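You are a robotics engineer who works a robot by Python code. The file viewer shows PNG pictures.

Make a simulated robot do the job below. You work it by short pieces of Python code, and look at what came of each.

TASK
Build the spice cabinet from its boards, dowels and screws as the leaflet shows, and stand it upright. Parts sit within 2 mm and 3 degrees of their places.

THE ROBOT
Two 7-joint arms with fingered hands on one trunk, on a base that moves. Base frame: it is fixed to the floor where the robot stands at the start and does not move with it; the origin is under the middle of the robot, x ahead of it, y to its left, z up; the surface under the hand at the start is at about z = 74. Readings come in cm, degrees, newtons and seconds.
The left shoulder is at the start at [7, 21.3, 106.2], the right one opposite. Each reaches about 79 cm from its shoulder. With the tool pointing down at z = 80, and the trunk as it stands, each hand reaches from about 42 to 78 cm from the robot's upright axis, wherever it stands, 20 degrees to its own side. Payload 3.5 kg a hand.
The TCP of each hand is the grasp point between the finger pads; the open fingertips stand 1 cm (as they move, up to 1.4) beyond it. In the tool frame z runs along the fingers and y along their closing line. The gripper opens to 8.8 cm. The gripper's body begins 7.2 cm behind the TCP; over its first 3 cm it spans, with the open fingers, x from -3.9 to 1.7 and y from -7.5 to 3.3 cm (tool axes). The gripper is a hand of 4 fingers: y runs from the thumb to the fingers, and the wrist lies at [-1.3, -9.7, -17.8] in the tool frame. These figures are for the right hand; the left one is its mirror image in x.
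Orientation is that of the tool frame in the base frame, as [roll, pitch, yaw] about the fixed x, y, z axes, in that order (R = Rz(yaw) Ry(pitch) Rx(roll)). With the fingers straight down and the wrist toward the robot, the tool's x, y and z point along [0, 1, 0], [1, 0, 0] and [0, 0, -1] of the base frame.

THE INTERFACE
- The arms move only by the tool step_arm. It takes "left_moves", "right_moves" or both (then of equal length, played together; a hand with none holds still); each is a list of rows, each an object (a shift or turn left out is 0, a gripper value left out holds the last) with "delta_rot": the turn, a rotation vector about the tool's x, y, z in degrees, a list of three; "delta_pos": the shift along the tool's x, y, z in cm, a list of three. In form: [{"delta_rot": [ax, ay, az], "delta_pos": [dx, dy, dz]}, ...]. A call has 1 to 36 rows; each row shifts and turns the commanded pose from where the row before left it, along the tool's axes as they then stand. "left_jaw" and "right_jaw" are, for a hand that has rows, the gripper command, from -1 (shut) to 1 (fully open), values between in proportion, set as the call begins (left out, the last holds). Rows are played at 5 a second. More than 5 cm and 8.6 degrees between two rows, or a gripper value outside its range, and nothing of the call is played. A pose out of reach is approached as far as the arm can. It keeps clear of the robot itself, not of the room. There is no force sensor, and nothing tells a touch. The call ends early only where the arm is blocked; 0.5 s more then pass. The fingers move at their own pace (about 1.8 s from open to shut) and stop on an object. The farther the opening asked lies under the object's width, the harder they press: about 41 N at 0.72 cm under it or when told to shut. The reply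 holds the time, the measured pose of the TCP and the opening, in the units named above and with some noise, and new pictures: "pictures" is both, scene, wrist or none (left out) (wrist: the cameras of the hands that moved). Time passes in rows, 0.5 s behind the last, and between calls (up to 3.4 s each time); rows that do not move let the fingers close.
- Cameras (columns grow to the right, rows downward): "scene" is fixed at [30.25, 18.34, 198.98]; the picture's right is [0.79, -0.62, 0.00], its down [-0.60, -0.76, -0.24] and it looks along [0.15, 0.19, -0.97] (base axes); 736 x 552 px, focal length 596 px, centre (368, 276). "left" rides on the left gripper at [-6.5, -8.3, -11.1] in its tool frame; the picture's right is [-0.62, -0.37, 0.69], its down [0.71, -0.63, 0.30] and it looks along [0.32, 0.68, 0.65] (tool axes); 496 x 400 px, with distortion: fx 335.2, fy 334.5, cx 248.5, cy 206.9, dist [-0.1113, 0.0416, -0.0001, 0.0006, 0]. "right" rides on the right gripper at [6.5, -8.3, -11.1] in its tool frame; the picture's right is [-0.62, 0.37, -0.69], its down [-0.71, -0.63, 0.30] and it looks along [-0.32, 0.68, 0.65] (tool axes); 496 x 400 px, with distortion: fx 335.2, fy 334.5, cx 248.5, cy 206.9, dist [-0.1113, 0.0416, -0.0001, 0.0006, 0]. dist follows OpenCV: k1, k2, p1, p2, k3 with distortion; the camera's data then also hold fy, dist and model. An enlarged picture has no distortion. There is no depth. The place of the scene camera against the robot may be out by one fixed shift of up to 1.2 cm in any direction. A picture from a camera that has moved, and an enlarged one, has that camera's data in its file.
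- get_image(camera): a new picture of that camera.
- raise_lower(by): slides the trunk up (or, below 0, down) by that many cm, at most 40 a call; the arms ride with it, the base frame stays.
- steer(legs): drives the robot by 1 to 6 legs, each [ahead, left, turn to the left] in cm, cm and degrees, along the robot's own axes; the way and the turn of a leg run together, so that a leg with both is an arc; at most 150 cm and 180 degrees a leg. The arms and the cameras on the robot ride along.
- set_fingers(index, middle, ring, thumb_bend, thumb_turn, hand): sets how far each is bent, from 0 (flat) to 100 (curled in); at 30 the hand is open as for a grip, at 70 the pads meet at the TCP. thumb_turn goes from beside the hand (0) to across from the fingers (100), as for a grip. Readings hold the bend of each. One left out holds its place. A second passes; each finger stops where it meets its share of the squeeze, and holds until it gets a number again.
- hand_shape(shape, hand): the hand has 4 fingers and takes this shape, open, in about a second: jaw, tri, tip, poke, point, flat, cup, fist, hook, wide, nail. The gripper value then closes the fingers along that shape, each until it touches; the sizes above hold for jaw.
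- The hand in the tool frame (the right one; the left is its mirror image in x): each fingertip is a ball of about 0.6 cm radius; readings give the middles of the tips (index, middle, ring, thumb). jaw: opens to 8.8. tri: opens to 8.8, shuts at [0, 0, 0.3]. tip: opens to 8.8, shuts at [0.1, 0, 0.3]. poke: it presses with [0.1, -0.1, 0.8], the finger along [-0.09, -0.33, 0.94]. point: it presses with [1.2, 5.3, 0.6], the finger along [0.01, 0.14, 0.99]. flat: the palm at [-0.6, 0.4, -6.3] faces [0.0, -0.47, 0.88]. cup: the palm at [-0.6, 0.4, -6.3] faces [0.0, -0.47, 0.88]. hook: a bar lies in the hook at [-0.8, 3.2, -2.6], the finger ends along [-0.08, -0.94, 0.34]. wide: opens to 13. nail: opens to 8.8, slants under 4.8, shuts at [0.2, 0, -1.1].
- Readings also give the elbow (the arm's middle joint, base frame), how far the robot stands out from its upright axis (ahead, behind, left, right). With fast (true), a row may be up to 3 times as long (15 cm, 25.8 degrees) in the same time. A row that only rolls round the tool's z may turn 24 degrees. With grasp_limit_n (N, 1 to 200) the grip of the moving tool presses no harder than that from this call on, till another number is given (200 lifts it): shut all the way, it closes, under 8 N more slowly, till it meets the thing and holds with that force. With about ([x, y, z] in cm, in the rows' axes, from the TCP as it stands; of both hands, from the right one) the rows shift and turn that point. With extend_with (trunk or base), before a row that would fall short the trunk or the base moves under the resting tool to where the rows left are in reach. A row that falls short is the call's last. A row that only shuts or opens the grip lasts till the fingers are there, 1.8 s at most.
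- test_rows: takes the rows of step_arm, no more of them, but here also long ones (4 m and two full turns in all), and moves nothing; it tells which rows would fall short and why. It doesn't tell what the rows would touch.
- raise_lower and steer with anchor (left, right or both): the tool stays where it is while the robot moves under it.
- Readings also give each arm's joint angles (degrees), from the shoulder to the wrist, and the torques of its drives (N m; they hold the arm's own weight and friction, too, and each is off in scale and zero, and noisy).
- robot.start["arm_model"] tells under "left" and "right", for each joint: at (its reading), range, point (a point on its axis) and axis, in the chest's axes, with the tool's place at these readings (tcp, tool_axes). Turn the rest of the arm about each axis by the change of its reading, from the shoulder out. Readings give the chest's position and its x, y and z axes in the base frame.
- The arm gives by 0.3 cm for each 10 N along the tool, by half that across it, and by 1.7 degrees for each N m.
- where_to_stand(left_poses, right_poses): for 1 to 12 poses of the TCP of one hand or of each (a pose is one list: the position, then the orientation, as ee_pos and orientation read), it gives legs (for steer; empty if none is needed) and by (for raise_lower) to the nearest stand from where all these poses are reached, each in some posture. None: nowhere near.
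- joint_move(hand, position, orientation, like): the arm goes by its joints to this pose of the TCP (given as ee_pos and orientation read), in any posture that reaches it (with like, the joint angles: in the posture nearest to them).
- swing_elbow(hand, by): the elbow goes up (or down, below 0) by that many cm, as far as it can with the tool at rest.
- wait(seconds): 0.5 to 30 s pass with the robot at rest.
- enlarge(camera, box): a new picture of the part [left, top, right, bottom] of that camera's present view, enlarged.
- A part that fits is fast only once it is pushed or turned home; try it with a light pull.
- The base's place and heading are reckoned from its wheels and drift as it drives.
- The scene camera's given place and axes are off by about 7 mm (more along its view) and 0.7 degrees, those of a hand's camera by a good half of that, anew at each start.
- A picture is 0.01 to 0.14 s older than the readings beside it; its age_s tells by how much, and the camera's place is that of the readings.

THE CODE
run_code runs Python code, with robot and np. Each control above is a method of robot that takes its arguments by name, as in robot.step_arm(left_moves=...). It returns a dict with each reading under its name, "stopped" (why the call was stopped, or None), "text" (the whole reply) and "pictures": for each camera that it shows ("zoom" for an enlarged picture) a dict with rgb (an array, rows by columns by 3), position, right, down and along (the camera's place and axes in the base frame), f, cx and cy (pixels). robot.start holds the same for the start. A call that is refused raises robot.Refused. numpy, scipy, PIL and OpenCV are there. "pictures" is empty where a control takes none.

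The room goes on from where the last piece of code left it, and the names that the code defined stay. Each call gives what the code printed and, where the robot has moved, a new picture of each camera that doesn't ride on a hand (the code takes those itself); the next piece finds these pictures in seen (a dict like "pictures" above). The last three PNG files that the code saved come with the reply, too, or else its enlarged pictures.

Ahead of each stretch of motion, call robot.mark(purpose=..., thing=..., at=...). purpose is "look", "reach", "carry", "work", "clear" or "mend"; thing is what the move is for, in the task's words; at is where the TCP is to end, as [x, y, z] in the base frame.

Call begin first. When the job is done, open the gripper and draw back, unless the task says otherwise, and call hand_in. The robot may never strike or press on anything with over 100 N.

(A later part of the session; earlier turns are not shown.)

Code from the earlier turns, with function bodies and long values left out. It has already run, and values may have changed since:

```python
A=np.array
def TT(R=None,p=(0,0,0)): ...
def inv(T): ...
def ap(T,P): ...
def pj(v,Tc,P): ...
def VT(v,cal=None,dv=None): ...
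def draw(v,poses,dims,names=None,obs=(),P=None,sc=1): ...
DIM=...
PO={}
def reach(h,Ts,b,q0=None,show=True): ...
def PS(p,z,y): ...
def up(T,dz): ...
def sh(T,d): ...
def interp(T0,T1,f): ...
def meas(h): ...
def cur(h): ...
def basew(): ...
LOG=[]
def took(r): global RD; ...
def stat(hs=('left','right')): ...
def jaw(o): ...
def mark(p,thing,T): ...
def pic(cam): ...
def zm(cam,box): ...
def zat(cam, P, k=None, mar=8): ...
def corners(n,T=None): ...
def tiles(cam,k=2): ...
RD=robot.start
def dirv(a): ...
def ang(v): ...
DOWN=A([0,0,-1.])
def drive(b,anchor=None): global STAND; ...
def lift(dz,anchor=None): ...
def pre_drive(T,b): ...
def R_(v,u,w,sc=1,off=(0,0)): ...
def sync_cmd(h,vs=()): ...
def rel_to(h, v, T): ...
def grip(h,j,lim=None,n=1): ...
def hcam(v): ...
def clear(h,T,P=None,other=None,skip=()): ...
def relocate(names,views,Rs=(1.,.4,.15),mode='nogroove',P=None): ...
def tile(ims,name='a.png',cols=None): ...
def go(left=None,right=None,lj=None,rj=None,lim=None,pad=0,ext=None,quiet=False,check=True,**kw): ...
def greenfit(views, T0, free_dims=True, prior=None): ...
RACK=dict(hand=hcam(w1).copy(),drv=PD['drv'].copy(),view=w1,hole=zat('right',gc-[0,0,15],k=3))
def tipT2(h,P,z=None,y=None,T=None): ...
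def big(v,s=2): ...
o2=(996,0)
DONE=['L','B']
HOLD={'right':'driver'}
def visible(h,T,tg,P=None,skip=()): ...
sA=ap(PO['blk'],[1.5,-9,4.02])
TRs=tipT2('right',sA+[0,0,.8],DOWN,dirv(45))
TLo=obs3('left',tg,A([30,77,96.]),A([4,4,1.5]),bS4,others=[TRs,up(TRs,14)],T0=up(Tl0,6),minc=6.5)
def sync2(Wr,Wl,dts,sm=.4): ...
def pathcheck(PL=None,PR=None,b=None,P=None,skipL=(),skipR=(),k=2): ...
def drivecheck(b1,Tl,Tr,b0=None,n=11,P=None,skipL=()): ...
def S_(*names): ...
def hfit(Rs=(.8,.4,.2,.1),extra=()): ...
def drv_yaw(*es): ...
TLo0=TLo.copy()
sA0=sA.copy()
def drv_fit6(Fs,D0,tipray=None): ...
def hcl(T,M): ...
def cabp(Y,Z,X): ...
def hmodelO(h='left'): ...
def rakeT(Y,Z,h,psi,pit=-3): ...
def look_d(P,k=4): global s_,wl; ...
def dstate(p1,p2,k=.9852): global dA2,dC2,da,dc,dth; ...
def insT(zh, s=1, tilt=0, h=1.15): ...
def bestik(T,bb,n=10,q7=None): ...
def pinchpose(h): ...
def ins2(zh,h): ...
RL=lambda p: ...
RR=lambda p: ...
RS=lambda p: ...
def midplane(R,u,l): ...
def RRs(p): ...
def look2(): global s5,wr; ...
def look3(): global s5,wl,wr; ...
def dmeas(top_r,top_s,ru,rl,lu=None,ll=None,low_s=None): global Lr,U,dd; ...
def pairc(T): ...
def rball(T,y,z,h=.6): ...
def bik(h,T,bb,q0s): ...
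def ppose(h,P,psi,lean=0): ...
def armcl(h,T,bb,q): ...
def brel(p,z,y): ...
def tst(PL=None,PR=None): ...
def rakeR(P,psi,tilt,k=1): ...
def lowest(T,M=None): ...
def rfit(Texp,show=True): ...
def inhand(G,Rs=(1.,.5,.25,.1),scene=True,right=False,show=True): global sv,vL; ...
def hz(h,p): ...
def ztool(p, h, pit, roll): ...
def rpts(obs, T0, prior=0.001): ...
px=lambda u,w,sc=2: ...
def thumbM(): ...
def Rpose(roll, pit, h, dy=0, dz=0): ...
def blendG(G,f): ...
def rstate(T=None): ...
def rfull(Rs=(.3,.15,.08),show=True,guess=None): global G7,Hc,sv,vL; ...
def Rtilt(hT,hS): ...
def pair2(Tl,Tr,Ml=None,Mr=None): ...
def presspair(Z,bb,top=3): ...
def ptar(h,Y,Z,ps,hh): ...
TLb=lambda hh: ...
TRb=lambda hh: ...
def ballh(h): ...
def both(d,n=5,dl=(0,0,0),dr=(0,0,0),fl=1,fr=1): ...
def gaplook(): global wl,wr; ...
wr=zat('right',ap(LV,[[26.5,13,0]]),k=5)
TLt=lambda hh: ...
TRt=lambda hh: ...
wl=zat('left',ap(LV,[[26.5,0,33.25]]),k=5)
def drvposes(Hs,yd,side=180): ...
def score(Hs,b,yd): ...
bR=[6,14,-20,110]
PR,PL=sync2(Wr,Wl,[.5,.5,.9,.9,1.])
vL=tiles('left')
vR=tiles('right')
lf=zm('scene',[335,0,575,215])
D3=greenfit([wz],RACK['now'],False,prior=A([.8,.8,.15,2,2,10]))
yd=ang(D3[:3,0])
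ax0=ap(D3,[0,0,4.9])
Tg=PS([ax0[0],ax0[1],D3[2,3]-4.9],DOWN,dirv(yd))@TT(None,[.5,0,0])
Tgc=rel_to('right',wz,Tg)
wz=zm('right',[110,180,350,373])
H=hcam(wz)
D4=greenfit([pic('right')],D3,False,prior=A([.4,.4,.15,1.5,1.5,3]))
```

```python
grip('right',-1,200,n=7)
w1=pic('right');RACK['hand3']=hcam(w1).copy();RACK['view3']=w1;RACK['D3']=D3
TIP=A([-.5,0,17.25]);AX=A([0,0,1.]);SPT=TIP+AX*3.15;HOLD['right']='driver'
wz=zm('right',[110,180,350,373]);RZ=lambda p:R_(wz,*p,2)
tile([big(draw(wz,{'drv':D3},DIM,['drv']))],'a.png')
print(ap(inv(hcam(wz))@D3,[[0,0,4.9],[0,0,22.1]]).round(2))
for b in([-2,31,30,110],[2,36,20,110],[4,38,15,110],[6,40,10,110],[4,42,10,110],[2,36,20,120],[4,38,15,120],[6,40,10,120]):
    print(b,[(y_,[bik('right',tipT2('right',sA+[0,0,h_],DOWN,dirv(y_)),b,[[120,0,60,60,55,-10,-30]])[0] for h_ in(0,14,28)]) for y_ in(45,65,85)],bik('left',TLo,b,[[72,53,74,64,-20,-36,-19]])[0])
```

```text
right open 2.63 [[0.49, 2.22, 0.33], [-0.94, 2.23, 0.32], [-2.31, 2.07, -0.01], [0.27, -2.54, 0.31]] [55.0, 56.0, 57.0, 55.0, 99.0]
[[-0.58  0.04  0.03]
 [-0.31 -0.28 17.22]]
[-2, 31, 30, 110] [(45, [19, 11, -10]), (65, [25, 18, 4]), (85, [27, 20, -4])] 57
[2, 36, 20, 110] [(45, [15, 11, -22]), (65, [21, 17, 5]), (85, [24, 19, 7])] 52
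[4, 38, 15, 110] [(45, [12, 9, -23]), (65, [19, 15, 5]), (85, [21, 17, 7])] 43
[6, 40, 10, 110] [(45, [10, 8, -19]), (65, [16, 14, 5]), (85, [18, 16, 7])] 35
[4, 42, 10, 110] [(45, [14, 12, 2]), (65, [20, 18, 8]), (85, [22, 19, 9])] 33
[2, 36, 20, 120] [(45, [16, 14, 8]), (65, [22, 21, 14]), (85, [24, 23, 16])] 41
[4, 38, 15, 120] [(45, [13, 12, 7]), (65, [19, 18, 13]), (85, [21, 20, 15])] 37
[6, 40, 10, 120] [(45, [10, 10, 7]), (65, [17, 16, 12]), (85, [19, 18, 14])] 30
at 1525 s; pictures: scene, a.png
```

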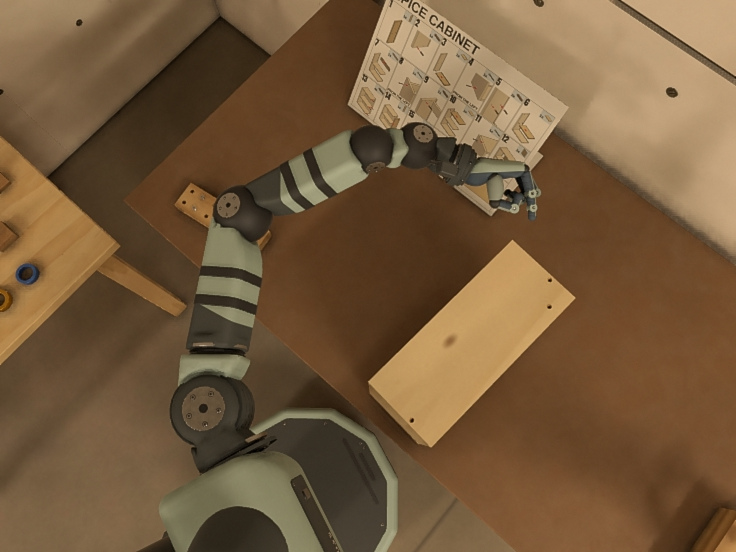

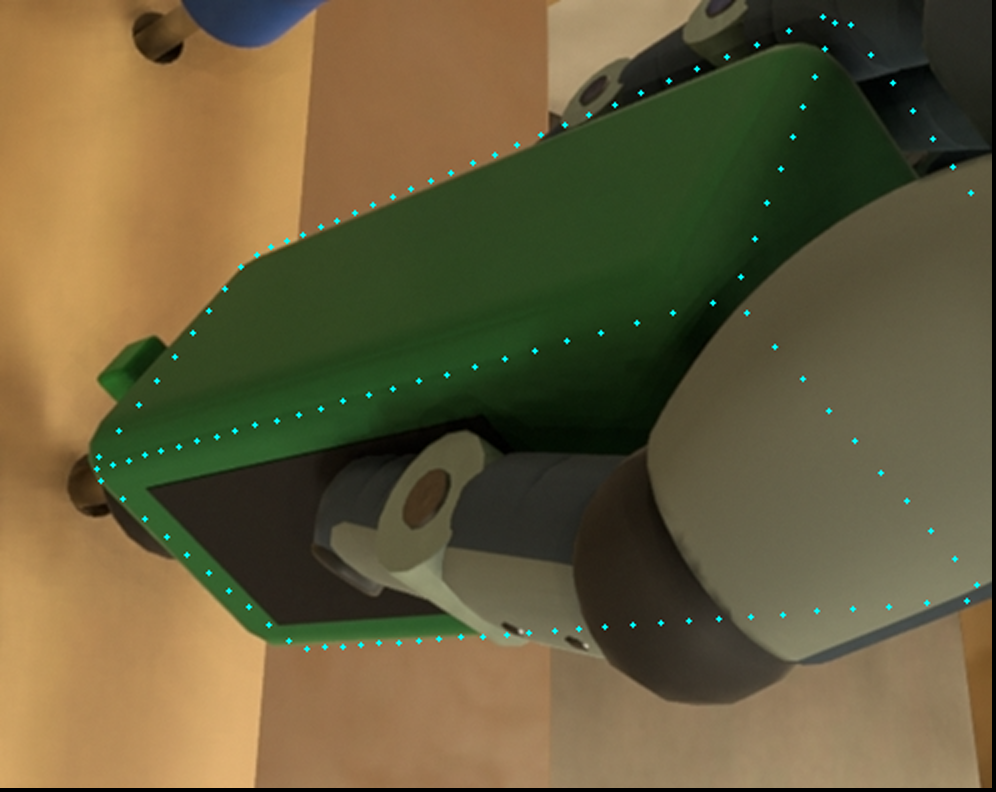

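```python
last=None
for k in LOG:
    f=A(k['right_fingertips'])
    if k['right_shape']=='jaw' and 2.0<k['right_opening']<3.6 and k['time_s']>150:
        if last is None or abs(f-last).max()>.1: print(round(k['time_s']),f[:,:2].tolist(),k['right_opening']);last=f
yd=drv_yaw(((148,488),(278,624)))
Fs=[RZ(p) for p in((270,252),(500,157),(770,49),(200,307),(110,413),(92,462),(150,535),(240,621),(300,642),(440,636),(850,75),(905,152))]
Db=drv_fit6(Fs,D3);print((inv(hcam(wz))@Db).round(2),ang(Db[:3,0]),ap(inv(hcam(wz))@Db,[[0,0,4.9],[0,0,22.1]]).round(2))
tile([big(draw(wz,{'drv':Db},DIM,['drv'])),big(RACK['view2'])],'a.png');tile([big(w1),big(RACK['view'])],'b.png')
```

```text
0.81, -1.84]] 2.44
473 [[0.54, 0.96], [-0.96, 2.83], [-2.14, 2.82], [-0.7, -1.95]] 2.44
478 [[0.68, 1.03], [-0.96, 2.83], [-2.14, 2.82], [-0.7, -1.95]] 2.44
482 [[0.52, 1.08], [-1.01, 2.92], [-2.14, 2.82], [-0.86, -1.9]] 2.44
492 [[0.61, 2.26], [-0.86, 2.16], [-2.31, 2.19], [0.1, -2.51]] 2.67
496 [[0.61, 2.26], [-0.89, 2.31], [-2.17, 2.25], [-0.15, -2.55]] 2.63
498 [[0.61, 2.26], [-0.95, 2.28], [-2.28, 2.29], [-0.15, -2.55]] 2.61
500 [[0.61, 2.26], [-0.92, 2.26], [-2.35, 2.22], [0.07, -2.49]] 2.6
504 [[0.41, 2.22], [-0.88, 2.3], [-2.16, 2.32], [-0.4, -2.63]] 2.54
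505 [[0.41, 2.22], [-0.84, 2.2], [-2.3, 2.24], [-0.18, -2.61]] 2.53
510 [[0.27, 2.23], [-1.05, 2.2], [-2.4, 2.31], [-0.29, -2.49]] 2.55
514 [[0.27, 2.23], [-0.9, 2.17], [-2.3, 2.34], [-0.2, -2.57]] 2.56
516 [[0.27, 2.23], [-0.89, 2.16], [-2.35, 2.14], [0.0, -2.54]] 2.55
520 [[0.27, 2.23], [-0.92, 2.23], [-2.28, 2.32], [-0.22, -2.51]] 2.55
522 [[0.27, 2.23], [-0.92, 2.23], [-2.36, 2.18], [-0.22, -2.51]] 2.55
524 [[0.27, 2.23], [-1.08, 2.18], [-2.36, 2.18], [-0.13, -2.54]] 2.55
526 [[0.42, 2.16], [-1.08, 2.18], [-2.36, 2.18], [-0.13, -2.54]] 2.56
528 [[0.42, 2.16], [-0.99, 2.19], [-2.36, 2.3], [-0.31, -2.48]] 2.55
530 [[0.42, 2.16], [-1.05, 2.13], [-2.34, 2.14], [-0.11, -2.48]] 2.56
540 [[0.3, 2.2], [-1.05, 2.13], [-2.43, 2.12], [-0.04, -2.51]] 2.63
541 [[0.3, 2.2], [-1.02, 2.19], [-2.57, 2.21], [-0.08, -2.48]] 2.63
543 [[0.3, 2.2], [-0.99, 2.25], [-2.41, 2.34], [-0.33, -2.47]] 2.64
544 [[0.6, 2.16], [-0.89, 2.26], [-2.41, 2.34], [-0.26, -2.55]] 2.58
546 [[0.49, 2.13], [-0.95, 2.17], [-2.48, 2.17], [0.02, -2.46]] 2.63
547 [[0.39, 2.2], [-0.95, 2.17], [-2.48, 2.17], [0.07, -2.45]] 2.63
550 [[0.39, 2.2], [-0.95, 2.17], [-2.48, 2.17], [-0.15, -2.55]] 2.63
554 [[0.39, 2.2], [-0.95, 2.17], [-2.48, 2.17], [0.04, -2.5]] 2.63
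557 [[0.39, 2.2], [-0.98, 2.23], [-2.48, 2.17], [-0.25, -2.47]] 2.59
559 [[0.39, 2.2], [-0.98, 2.23], [-2.48, 2.17], [-0.13, -2.47]] 2.59
563 [[0.31, 2.17], [-1.12, 2.24], [-2.4, 2.07], [0.0, -2.49]] 2.6
566 [[0.81, 2.21], [-1.03, 2.38], [-2.34, 2.36], [-0.15, -2.49]] 2.63
570 [[0.51, 2.2], [-0.99, 2.21], [-2.27, 2.21], [0.11, -2.64]] 2.59
574 [[0.36, 2.18], [-0.99, 2.21], [-2.26, 2.28], [-0.09, -2.54]] 2.66
583 [[0.57, 2.34], [-0.95, 2.21], [-2.37, 2.18], [0.01, -2.49]] 2.67
584 [[0.32, 2.32], [-0.99, 2.27], [-2.23, 2.29], [-0.13, -2.49]] 2.67
586 [[0.32, 2.32], [-0.99, 2.27], [-2.32, 2.41], [-0.29, -2.55]] 2.68
590 [[0.32, 2.32], [-1.1, 2.27], [-2.38, 2.43], [-0.29, -2.55]] 2.68
595 [[0.55, 2.36], [-0.98, 2.33], [-2.38, 2.43], [-0.29, -2.55]] 2.65
598 [[0.79, 2.3], [-0.98, 2.33], [-2.4, 2.23], [0.12, -2.44]] 2.67
601 [[0.54, 2.2], [-0.84, 2.25], [-2.42, 2.43], [-0.26, -2.43]] 2.57
602 [[0.54, 2.2], [-0.84, 2.25], [-2.42, 2.43], [-0.15, -2.49]] 2.56
612 [[0.54, 2.2], [-0.99, 2.15], [-2.31, 2.26], [-0.22, -2.62]] 2.53
615 [[0.42, 2.21], [-0.99, 2.15], [-2.35, 2.2], [-0.22, -2.62]] 2.52
621 [[0.54, 2.13], [-0.88, 2.21], [-2.38, 2.29], [-0.28, -2.55]] 2.53
625 [[0.44, 2.21], [-0.96, 2.14], [-2.4, 2.21], [-0.24, -2.65]] 2.52
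643 [[0.44, 2.21], [-0.96, 2.14], [-2.4, 2.21], [-0.21, -2.49]] 2.53
656 [[0.44, 2.21], [-1.06, 2.29], [-2.35, 2.21], [-0.21, -2.61]] 2.54
658 [[0.44, 2.21], [-0.94, 2.16], [-2.35, 2.21], [-0.18, -2.51]] 2.54
660 [[0.72, 2.18], [-0.81, 2.3], [-2.25, 2.55], [-0.41, -2.59]] 2.57
668 [[0.93, 2.19], [-0.84, 2.42], [-2.3, 2.59], [-0.23, -2.5]] 2.7
681 [[0.55, 2.22], [-1.02, 2.3], [-2.4, 2.53], [-0.53, -2.45]] 2.66
691 [[0.46, 2.18], [-1.02, 2.32], [-2.49, 2.41], [-0.52, -2.53]] 2.56
697 [[0.74, 2.15], [-1.07, 2.21], [-2.49, 2.41], [-0.4, -2.39]] 2.6
698 [[1.13, 2.18], [-1.07, 2.21], [-2.36, 2.3], [-0.3, -2.69]] 2.54
700 [[1.13, 2.18], [-0.94, 2.26], [-2.36, 2.3], [-0.3, -2.69]] 2.55
702 [[0.87, 2.25], [-0.84, 2.3], [-2.36, 2.3], [-0.23, -2.49]] 2.6
708 [[0.59, 2.06], [-0.84, 2.3], [-2.4, 2.37], [-0.48, -2.5]] 2.56
709 [[0.76, 2.18], [-0.95, 2.24], [-2.36, 2.33], [-0.23, -2.59]] 2.58
711 [[0.81, 2.1], [-0.94, 2.22], [-2.36, 2.33], [-0.32, -2.57]] 2.57
715 [[0.31, 2.16], [-1.01, 2.2], [-2.5, 2.33], [-0.38, -2.56]] 2.57
717 [[0.73, 1.92], [-0.9, 2.27], [-2.37, 2.59], [-0.91, -2.5]] 2.59
718 [[0.47, 2.08], [-0.98, 2.26], [-2.49, 2.59], [-0.72, -2.56]] 2.61
721 [[0.47, 2.08], [-0.98, 2.26], [-2.49, 2.52], [-0.4, -2.51]] 2.64
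724 [[0.69, 2.15], [-1.1, 2.18], [-2.48, 2.39], [-0.43, -2.6]] 2.61
727 [[0.74, 2.09], [-0.93, 2.4], [-2.36, 2.57], [-0.62, -2.5]] 2.6
731 [[0.77, 1.99], [-0.88, 2.4], [-2.34, 2.72], [-0.74, -2.44]] 2.56
733 [[0.77, 1.99], [-0.88, 2.4], [-2.34, 2.72], [-0.81, -2.55]] 2.54
735 [[0.82, 2.14], [-0.88, 2.4], [-2.26, 2.63], [-0.68, -2.5]] 2.53
740 [[0.63, 2.1], [-0.88, 2.4], [-2.3, 2.71], [-0.77, -2.47]] 2.52
744 [[0.63, 2.1], [-1.0, 2.35], [-2.35, 2.65], [-0.77, -2.47]] 2.53
746 [[0.55, 2.15], [-1.0, 2.35], [-2.47, 2.64], [-0.92, -2.53]] 2.53
763 [[0.55, 2.15], [-1.12, 2.44], [-2.54, 2.71], [-1.01, -2.49]] 2.55
768 [[0.87, 1.18], [-1.33, 2.62], [-2.76, 2.75], [-1.09, -2.34]] 2.41
772 [[0.69, 1.17], [-1.15, 2.5], [-2.49, 2.59], [-1.09, -2.34]] 2.41
773 [[0.76, 1.27], [-1.15, 2.5], [-2.49, 2.59], [-0.88, -2.3]] 2.34
968 [[0.03, 2.54], [-1.05, 2.41], [-2.41, 2.27], [0.41, -2.18]] 2.96
970 [[0.47, 2.4], [-0.87, 2.52], [-2.29, 2.6], [-0.18, -2.28]] 2.84
976 [[0.64, 1.37], [-1.32, 2.79], [-2.38, 2.66], [-0.21, -1.8]] 2.49
982 [[0.64, 1.37], [-1.27, 2.72], [-2.42, 2.48], [0.09, -1.87]] 2.55
990 [[0.61, 2.29], [-0.86, 2.29], [-2.34, 2.31], [0.02, -2.38]] 2.64
995 [[0.7, 2.3], [-0.78, 2.34], [-2.15, 2.14], [0.23, -2.31]] 2.58
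998 [[0.71, 2.41], [-0.79, 2.34], [-2.18, 2.26], [-0.02, -2.38]] 2.57
1001 [[0.53, 2.3], [-0.86, 2.27], [-2.16, 2.25], [0.25, -2.41]] 2.61
1007 [[0.77, 2.36], [-0.76, 2.26], [-2.35, 2.22], [0.3, -2.49]] 2.59
1013 [[0.7, 2.34], [-0.77, 2.33], [-2.18, 2.32], [0.12, -2.51]] 2.57
1015 [[0.7, 2.34], [-0.92, 2.17], [-2.21, 2.21], [0.26, -2.54]] 2.57
1021 [[0.13, 2.21], [-0.91, 2.33], [-2.29, 2.28], [-0.21, -2.5]] 2.67
1026 [[0.29, 2.35], [-1.01, 2.21], [-2.44, 2.12], [-0.08, -2.49]] 2.65
1031 [[0.29, 2.35], [-0.82, 2.19], [-2.49, 2.17], [-0.08, -2.49]] 2.68
1039 [[0.29, 2.35], [-1.28, 2.3], [-2.47, 2.29], [-0.38, -2.54]] 2.65
1041 [[0.4, 2.36], [-0.99, 2.27], [-2.42, 2.3], [-0.2, -2.52]] 2.66
1042 [[0.32, 2.31], [-1.1, 2.25], [-2.46, 2.2], [0.02, -2.49]] 2.7
1046 [[0.32, 2.31], [-1.05, 2.19], [-2.46, 2.2], [-0.18, -2.51]] 2.63
1050 [[0.32, 2.31], [-1.05, 2.19], [-2.5, 2.22], [-0.18, -2.51]] 2.64
1054 [[0.39, 2.32], [-1.01, 2.23], [-2.36, 2.39], [-0.18, -2.51]] 2.7
1061 [[0.53, 2.02], [-0.77, 2.33], [-2.21, 2.86], [-1.27, -2.47]] 2.72
1068 [[0.53, 2.02], [-0.87, 2.47], [-2.3, 2.98], [-1.27, -2.47]] 2.72
1069 [[0.53, 2.02], [-0.87, 2.47], [-2.3, 2.98], [-1.43, -2.39]] 2.72
1074 [[0.53, 2.02], [-0.72, 2.51], [-2.23, 3.03], [-1.45, -2.36]] 2.72
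1077 [[0.15, 1.97], [-0.95, 2.46], [-2.33, 2.99], [-1.73, -2.44]] 2.7
1079 [[0.6, 1.94], [-0.93, 2.47], [-2.38, 2.91], [-1.39, -2.42]] 2.58
1086 [[0.22, 2.42], [-0.84, 2.39], [-2.42, 2.39], [-0.03, -2.46]] 2.79
1094 [[0.7, 2.34], [-0.9, 2.27], [-2.24, 2.34], [0.13, -2.52]] 2.66
1100 [[0.16, 2.19], [-0.96, 2.44], [-2.29, 2.49], [-0.59, -2.54]] 2.63
1105 [[0.43, 2.32], [-0.83, 2.29], [-2.4, 2.26], [-0.07, -2.52]] 2.59
1109 [[0.8, 2.25], [-0.84, 2.25], [-2.19, 2.36], [-0.12, -2.5]] 2.58
1116 [[0.36, 2.36], [-0.91, 2.3], [-2.2, 2.23], [0.02, -2.48]] 2.54
1118 [[0.72, 2.19], [-0.91, 2.3], [-2.32, 2.45], [-0.19, -2.45]] 2.53
1121 [[0.16, 2.28], [-1.04, 2.13], [-2.31, 1.98], [0.36, -2.55]] 2.57
1124 [[0.32, 2.31], [-0.9, 2.33], [-2.35, 2.25], [-0.2, -2.53]] 2.6
1126 [[0.47, 2.33], [-0.85, 2.28], [-2.35, 2.25], [-0.21, -2.51]] 2.59
1525 [[0.49, 2.22], [-0.94, 2.23], [-2.31, 2.07], [0.27, -2.54]] 2.63
yaw [-37.] hand -31.6
[-0.51 -0.37 -0.1  -0.27  1.14  3.12] [ 0.   0.4 -0.1  0.3  0.  -2.   0.3  0.3 -0.1  0.4 -0.2  0.1 -0.5 -0.4 -0.1 -0.1  0.3  0.4]
[[-0.06 -1.    0.01 -0.29]
 [ 1.   -0.06  0.   -0.38]
 [-0.    0.01  1.   -4.99]
 [ 0.    0.    0.    1.  ]] -34.72623086287003 [[-0.24 -0.37 -0.09]
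 [-0.06 -0.36 17.11]]
at 1525 s; pictures: a.png, b.png
```

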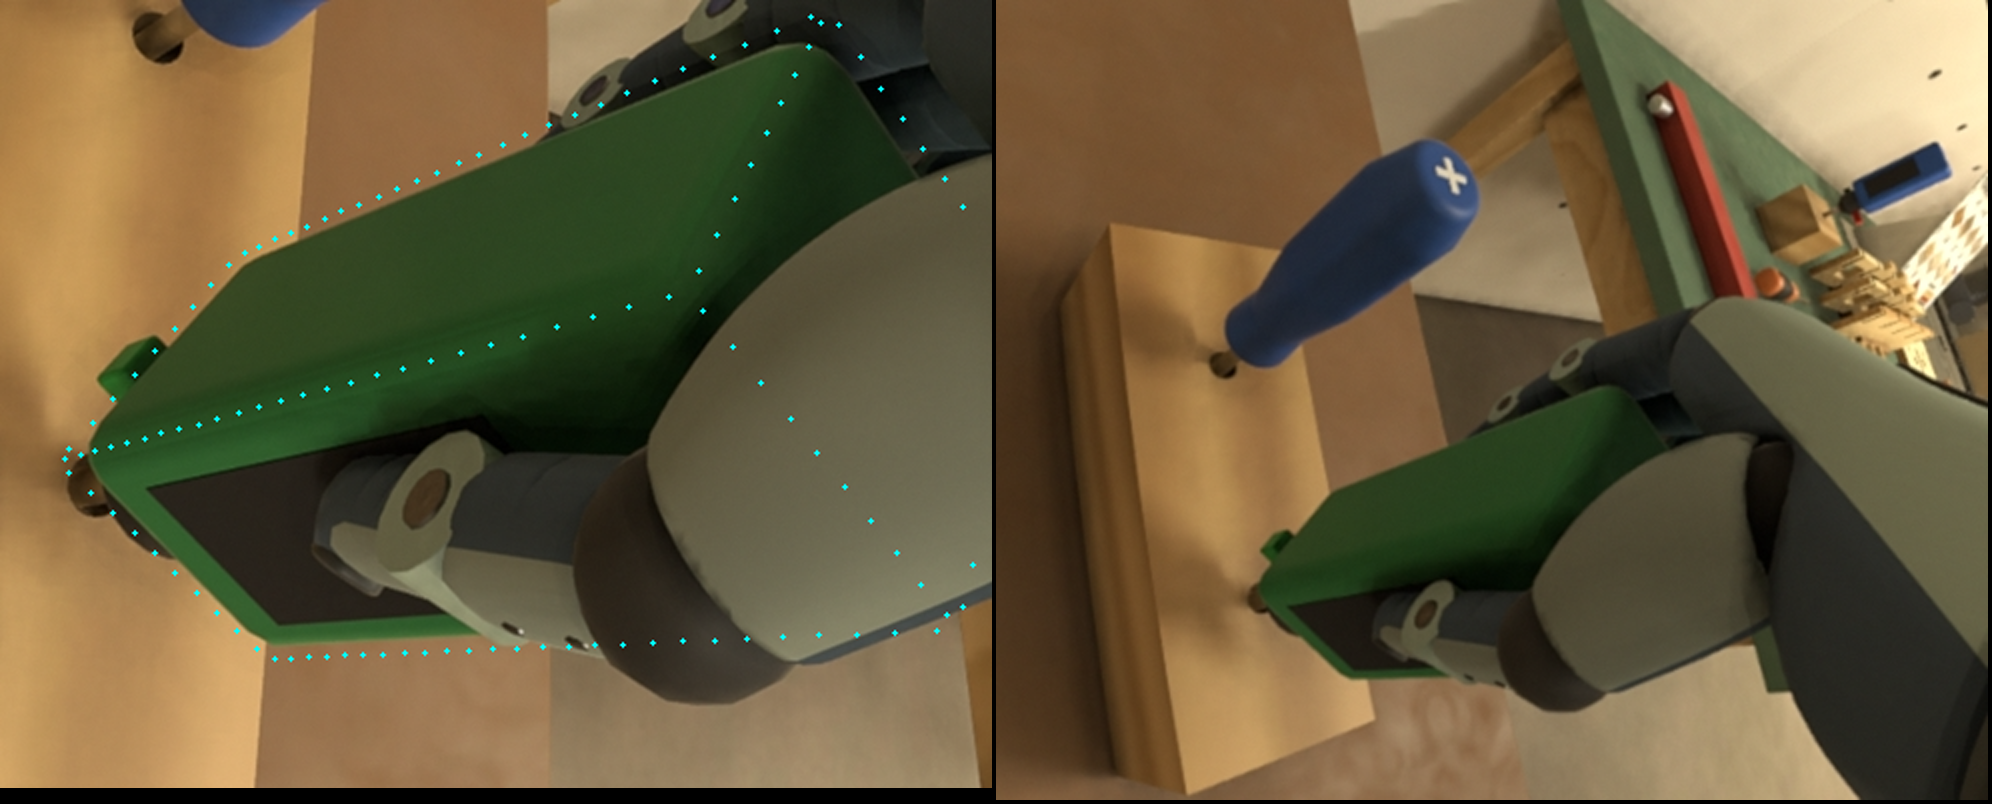

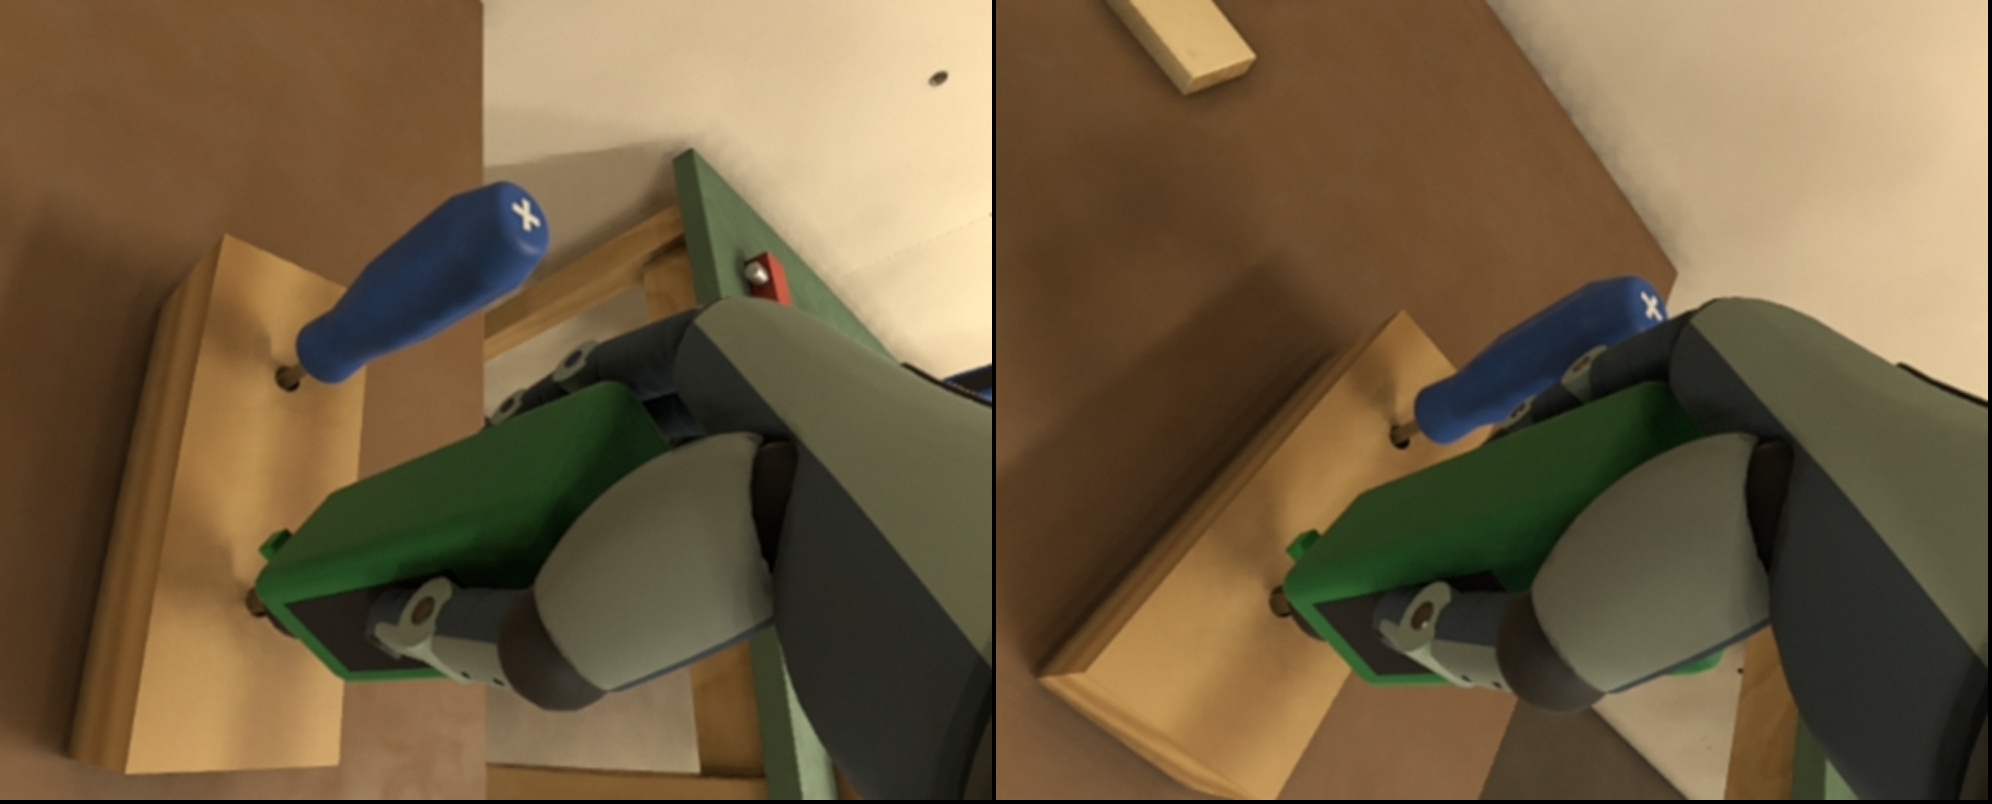

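```python
TIP=A([-.35,-.15,17.15]);SPT=TIP+AX*3.15
def screw_plan(i,j,y=70):
    global sA,TRs,TLo
    sA=ap(PO['blk'],[i,j,4.02])+[.1,0,.1];TRs=tipT2('right',sA+[0,0,.8],DOWN,dirv(y));TLo=sh(TLo0,(sA-sA0)*[1,1,0])
    bS=[0,33+(sA[1]-66.6)*.8,25,120]
    print(sA.round(2),bS);reach('right',[up(TRs,28),up(TRs,14),TRs],bS,[130,20,60,70,60,-20,-50]);reach('left',[up(TLo,28),TLo],bS,[80,50,80,70,0,-30,-20])
    print('clear',clear('left',TLo),clear('left',TLo,other=TRs),visible('left',TLo,A([sA,sA+[0,0,3]]),PO,()));return bS
bS=screw_plan(1.5,0)
mark('reach','screw for the right side',TRs)
lift(10.1);print(RD['right_fingertips'])
T0l=cur('left');T0r=cur('right')
TLp=pre_drive(sh(TLo,[-3,5,0]),bS);TLp[2,3]=113;TRp_=pre_drive(up(TRs,27.5),bS);print(TLp[:3,3],ap(TRp_,TIP))
drivecheck(bS,TLp,TRp_)
Ti=lambda f,z:(lambda T:up(T,z-T[2,3]))(interp(T0r,TRp_,f))
Wr=[up(T0r,2),Ti(.12,112),Ti(.4,121),Ti(.72,123.5),TRp_]
Wl=[T0l,interp(T0l,TLp,.15),interp(T0l,TLp,.45),interp(T0l,TLp,.8),TLp]
PR,PL=sync2(Wr,Wl,[.4,.8,1.,1.,1.]);print(len(PR));pathcheck(PL,PR,k=2);tst(PL,PR);print([ap(T,TIP).round(0).tolist() for T in PR[::2]])
tile([big(pic('right'))],'a.png')
```

```text
[47.   66.62 78.1 ] [0, np.float64(33.0180919540122), 25, 120]
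 q [136. -10.  56.  50.  40. -45. -46.] err 0.0 mar 13 elb [ 31.  33. 140.] wr [ 45.  57. 142.]
 q [118.  -1.  72.  67.  49. -15. -55.] err 0.0 mar 22 elb [ 38.  31. 133.] wr [ 45.  57. 128.]
 q [ 97.   1.  75.  69.  46.   4. -64.] err 0.0 mar 24 elb [ 41.  31. 123.] wr [ 45.  57. 114.]
 q [103.  76.  73.  92.   7. -29. -18.] err 0.0 mar 52 elb [ -6.  85. 121.] wr [ 23.  93. 118.]
 q [ 56.  51.  71.  53. -42. -36. -13.] err 0.0 mar 42 elb [  3.  82. 108.] wr [23. 93. 90.]
clear 5.40248757117871 5.40248757117871 True
chest z 120.07
[[0.49, 2.22, 0.33], [-0.94, 2.23, 0.32], [-2.26, 2.18, -0.1], [0.0, -2.64, 0.26]]
[ 71.853657    27.11069611 113.        ] [ 63.68535748   4.89155603 106.40455114]
[[15 21 27 30 32 33 34 33 32 31 31]
 [ 1  1  2  9 15 21 25 25 25 25 26]
 [ 7  7  7  6  6  5  4  4  2  1  0]]
23
margin L [64, 60, 59, 59, 59, 60, 60, 60, 60, 60, 61, 61]
margin R [45, 43, 39, 35, 31, 28, 28, 28, 29, 28, 18, 13]
world L [19, 19, 18, 18, 17, 16, 15, 15, 15, 15, 15, 15]
world R [-3, -2, -1, 3, 9, 16, 23, 20, 13, 6, 1, 1]
pair [52, 52, 52, 52, 49, 46, 43, 40, 34, 29, 23, 20]
every row is in reach
[[53.0, -51.0, 85.0], [53.0, -51.0, 87.0], [54.0, -48.0, 91.0], [54.0, -44.0, 95.0], [55.0, -38.0, 98.0], [57.0, -32.0, 102.0], [58.0, -25.0, 104.0], [59.0, -18.0, 105.0], [61.0, -11.0, 106.0], [62.0, -5.0, 106.0], [63.0, 2.0, 106.0], [64.0, 5.0, 106.0]]
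at 1527 s; pictures: scene, a.png
```

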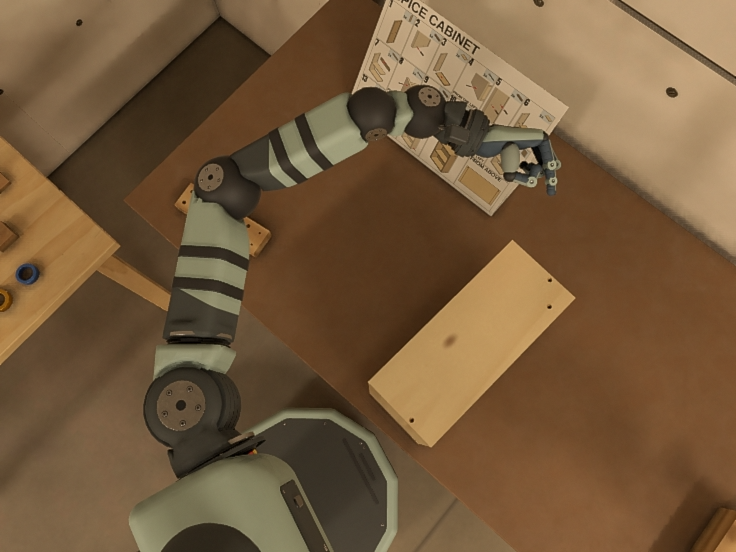

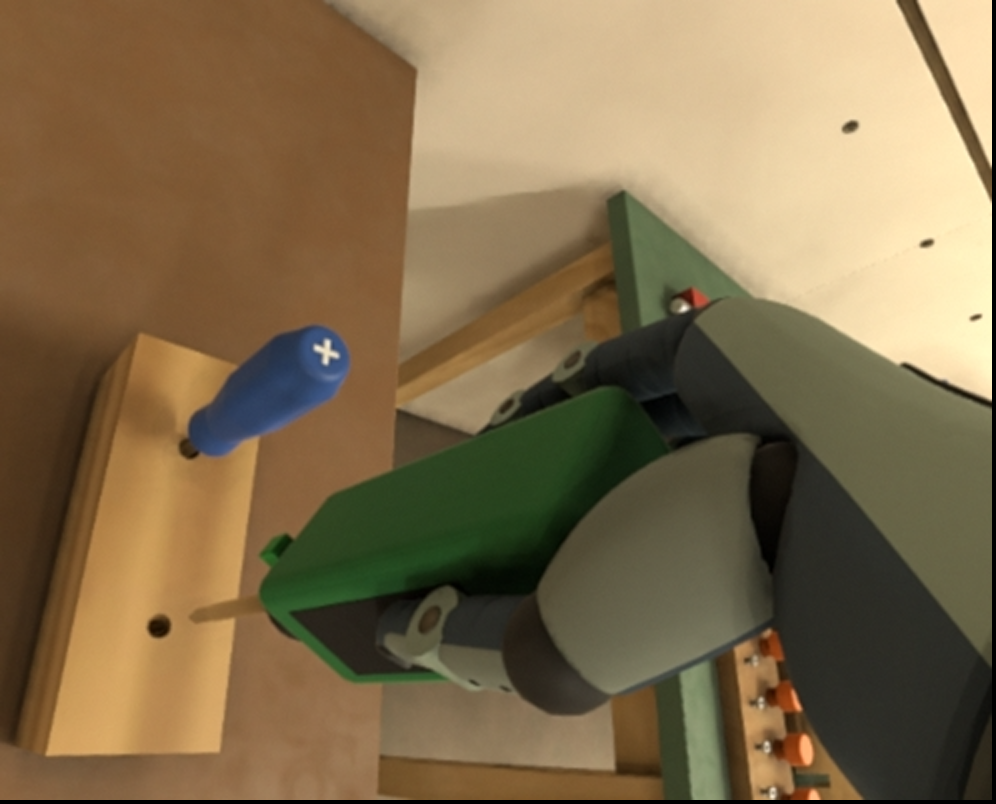

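```python
go(left=PL,right=PR);print(RD['right_fingertips'])
drive(bS[:3])
took(robot.hand_shape(shape='jaw',hand='left'))
vR=tiles('right');vL=tiles('left')
s=zat('scene',corners('blk'),mar=15)
relocate(['blk'],vR+vL);sync_cmd('left',vL);sync_cmd('right',vR)
tile([big(draw(pic('right'),PO,DIM)),big(draw(pic('left'),PO,DIM))],'a.png');stat();print(RD['right_fingertips'],basew())
lf=zm('scene',[345,105,545,220]);tile([big(lf),draw(s,PO,DIM,['blk'])],'b.png')
```

```text
left t 1533 p [ 71.84  26.99 113.03] dp [-0.01 -0.12  0.03] dr [-0.36  0.16 -0.03] open 0.0 q [77, 78, 103, 82, 17, -39, -27] elb [ 38.  56. 119.]
right t 1533 p [ 63.69   5.22 123.43] dp [ 0.02 -0.05 -0.12] dr [-0.09 -0.04  0.4 ] open 2.52 q [134, -10, 61, 47, 47, -43, -53] elb [ 29.  -8. 138.]
[[0.7, 2.25, 0.23], [-0.9, 2.06, 0.31], [-2.26, 2.09, -0.06], [0.26, -2.63, 0.29]]
base [ -0.6  33.1  24.5 120.1]
edges 36 med 0.003 p90 0.064 | pts 0 med 0.000 max 0.000
stand 31 shift at work [ 0.73  0.85 -0.  ] yaw 0.73 [0.2  0.11 0.14]
left t 1537 p [ 37.06  89.22 113.  ] dp [ 0.03  0.07 -0.01] dr [-0.01  0.06 -0.07] open 8.08 q [77, 78, 103, 82, 17, -39, -27] elb [ -7.  85. 119.]
right t 1537 p [ 46.63  67.91 123.48] dp [0.02 0.11 0.  ] dr [-0.04 -0.07 -0.07] open 2.48 q [134, -10, 61, 47, 47, -43, -53] elb [ 32.  34. 139.]
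[[0.33, 2.22, 0.28], [-0.96, 2.12, 0.43], [-2.26, 2.09, -0.06], [-0.12, -2.54, 0.31]] [ -0.23481593  33.36405499  25.22190754 120.12      ]
picture scaled by 0.9025
at 1537 s; pictures: scene, a.png, b.png
```

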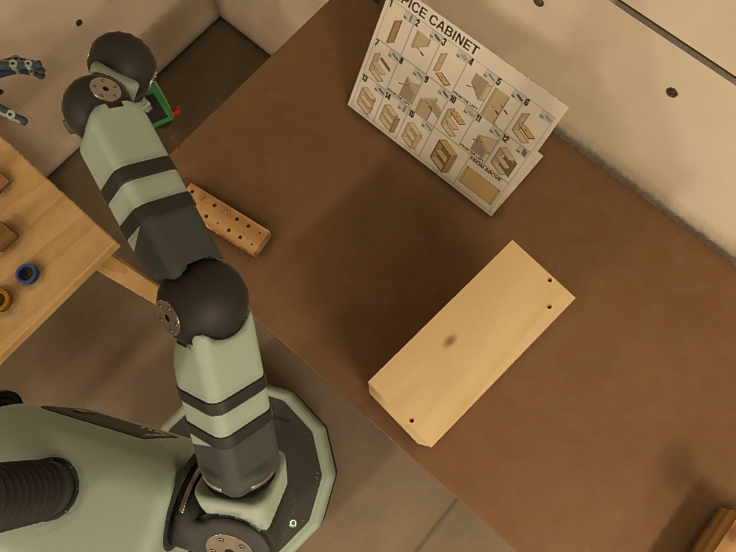

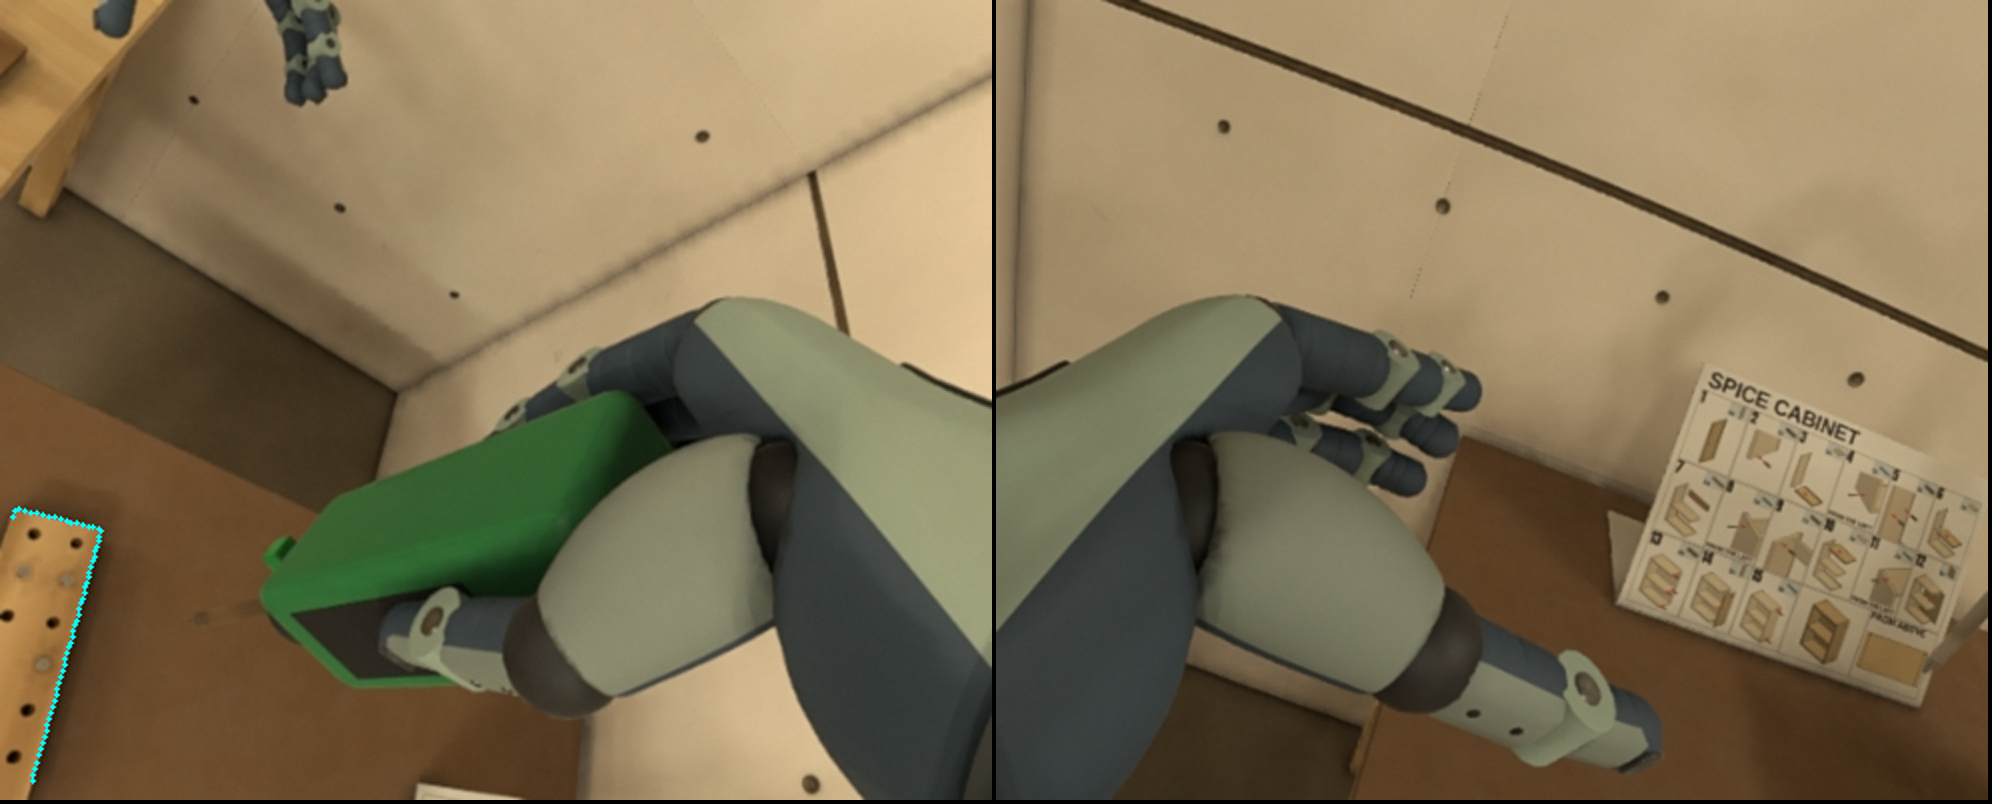

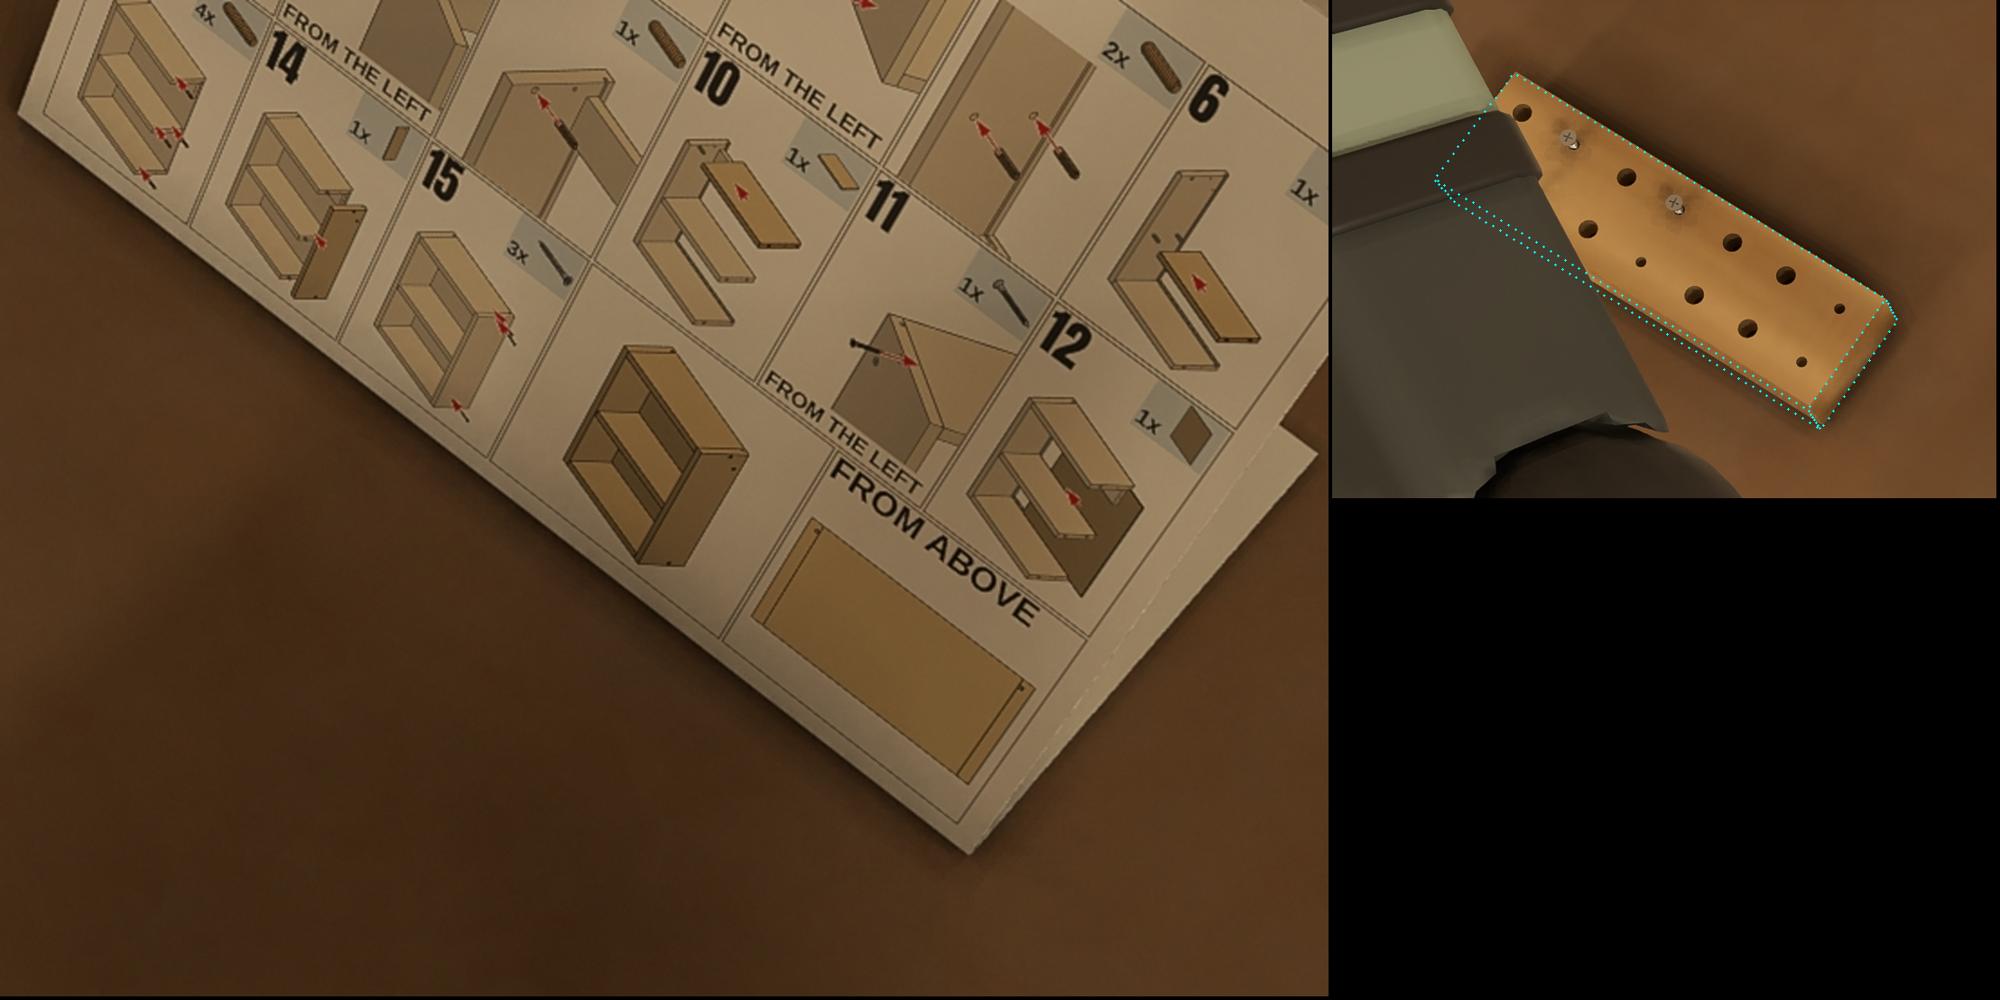

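```python
def to_screw():
    global wr,wl
    T0l=cur('left');T0r=cur('right');Te=up(TRs,.6)
    PR,PL=sync2([interp(T0r,up(Te,4),.5),up(Te,4),Te],[interp(T0l,up(TLo,3),.5),up(TLo,3),TLo],[.7,.7,.6]);pathcheck(PL,PR,k=3)
    go(left=PL,right=PR,lj=jaw(6.4),pad=1)
    tp=ap(meas('right'),TIP)
    wr=zat('right',[sA,tp+[0,0,3.5]],k=6);wl=zat('left',[sA,tp+[0,0,3.5]],k=5)
    tile([big(wr),big(wl)],'a.png');print(RD['right_fingertips'])
    print('pred right',(pj(wr,VT(wr),A([sA,ap(hcam(wr),TIP)]))*2).round(),'left',(pj(wl,VT(wl),A([sA,ap(hcam(wr),TIP)]))*2+o2).round())
to_screw()
```

```text
margin L [63, 64, 50, 44, 43]
margin R [13, 20, 24, 25, 25]
world L [30, 22, 12, 6, 5]
world R [25, 16, 6, 0, 0]
pair [20, 18, 16, 15, 15]
left t 1541 p [40.03 83.18 86.91] dp [-0.11  0.04 -0.09] dr [0.04 0.25 0.23] open 6.17 q [46, 55, 97, 62, -17, -39, -33] elb [  0.  82. 107.]
right t 1541 p [46.76 67.08 96.71] dp [0.04 0.2  0.06] dr [-0.15  0.16  0.12] open 2.43 q [108, -1, 58, 74, 32, -4, -50] elb [ 40.  32. 128.]
[[0.61, 2.14, 0.27], [-0.8, 2.06, 0.29], [-2.39, 1.97, -0.03], [0.32, -2.72, 0.27]]
pred right [[370. 442.]
 [448. 395.]] left [[1301.  572.]
 [1376.  469.]]
at 1541 s; pictures: scene, a.png
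```

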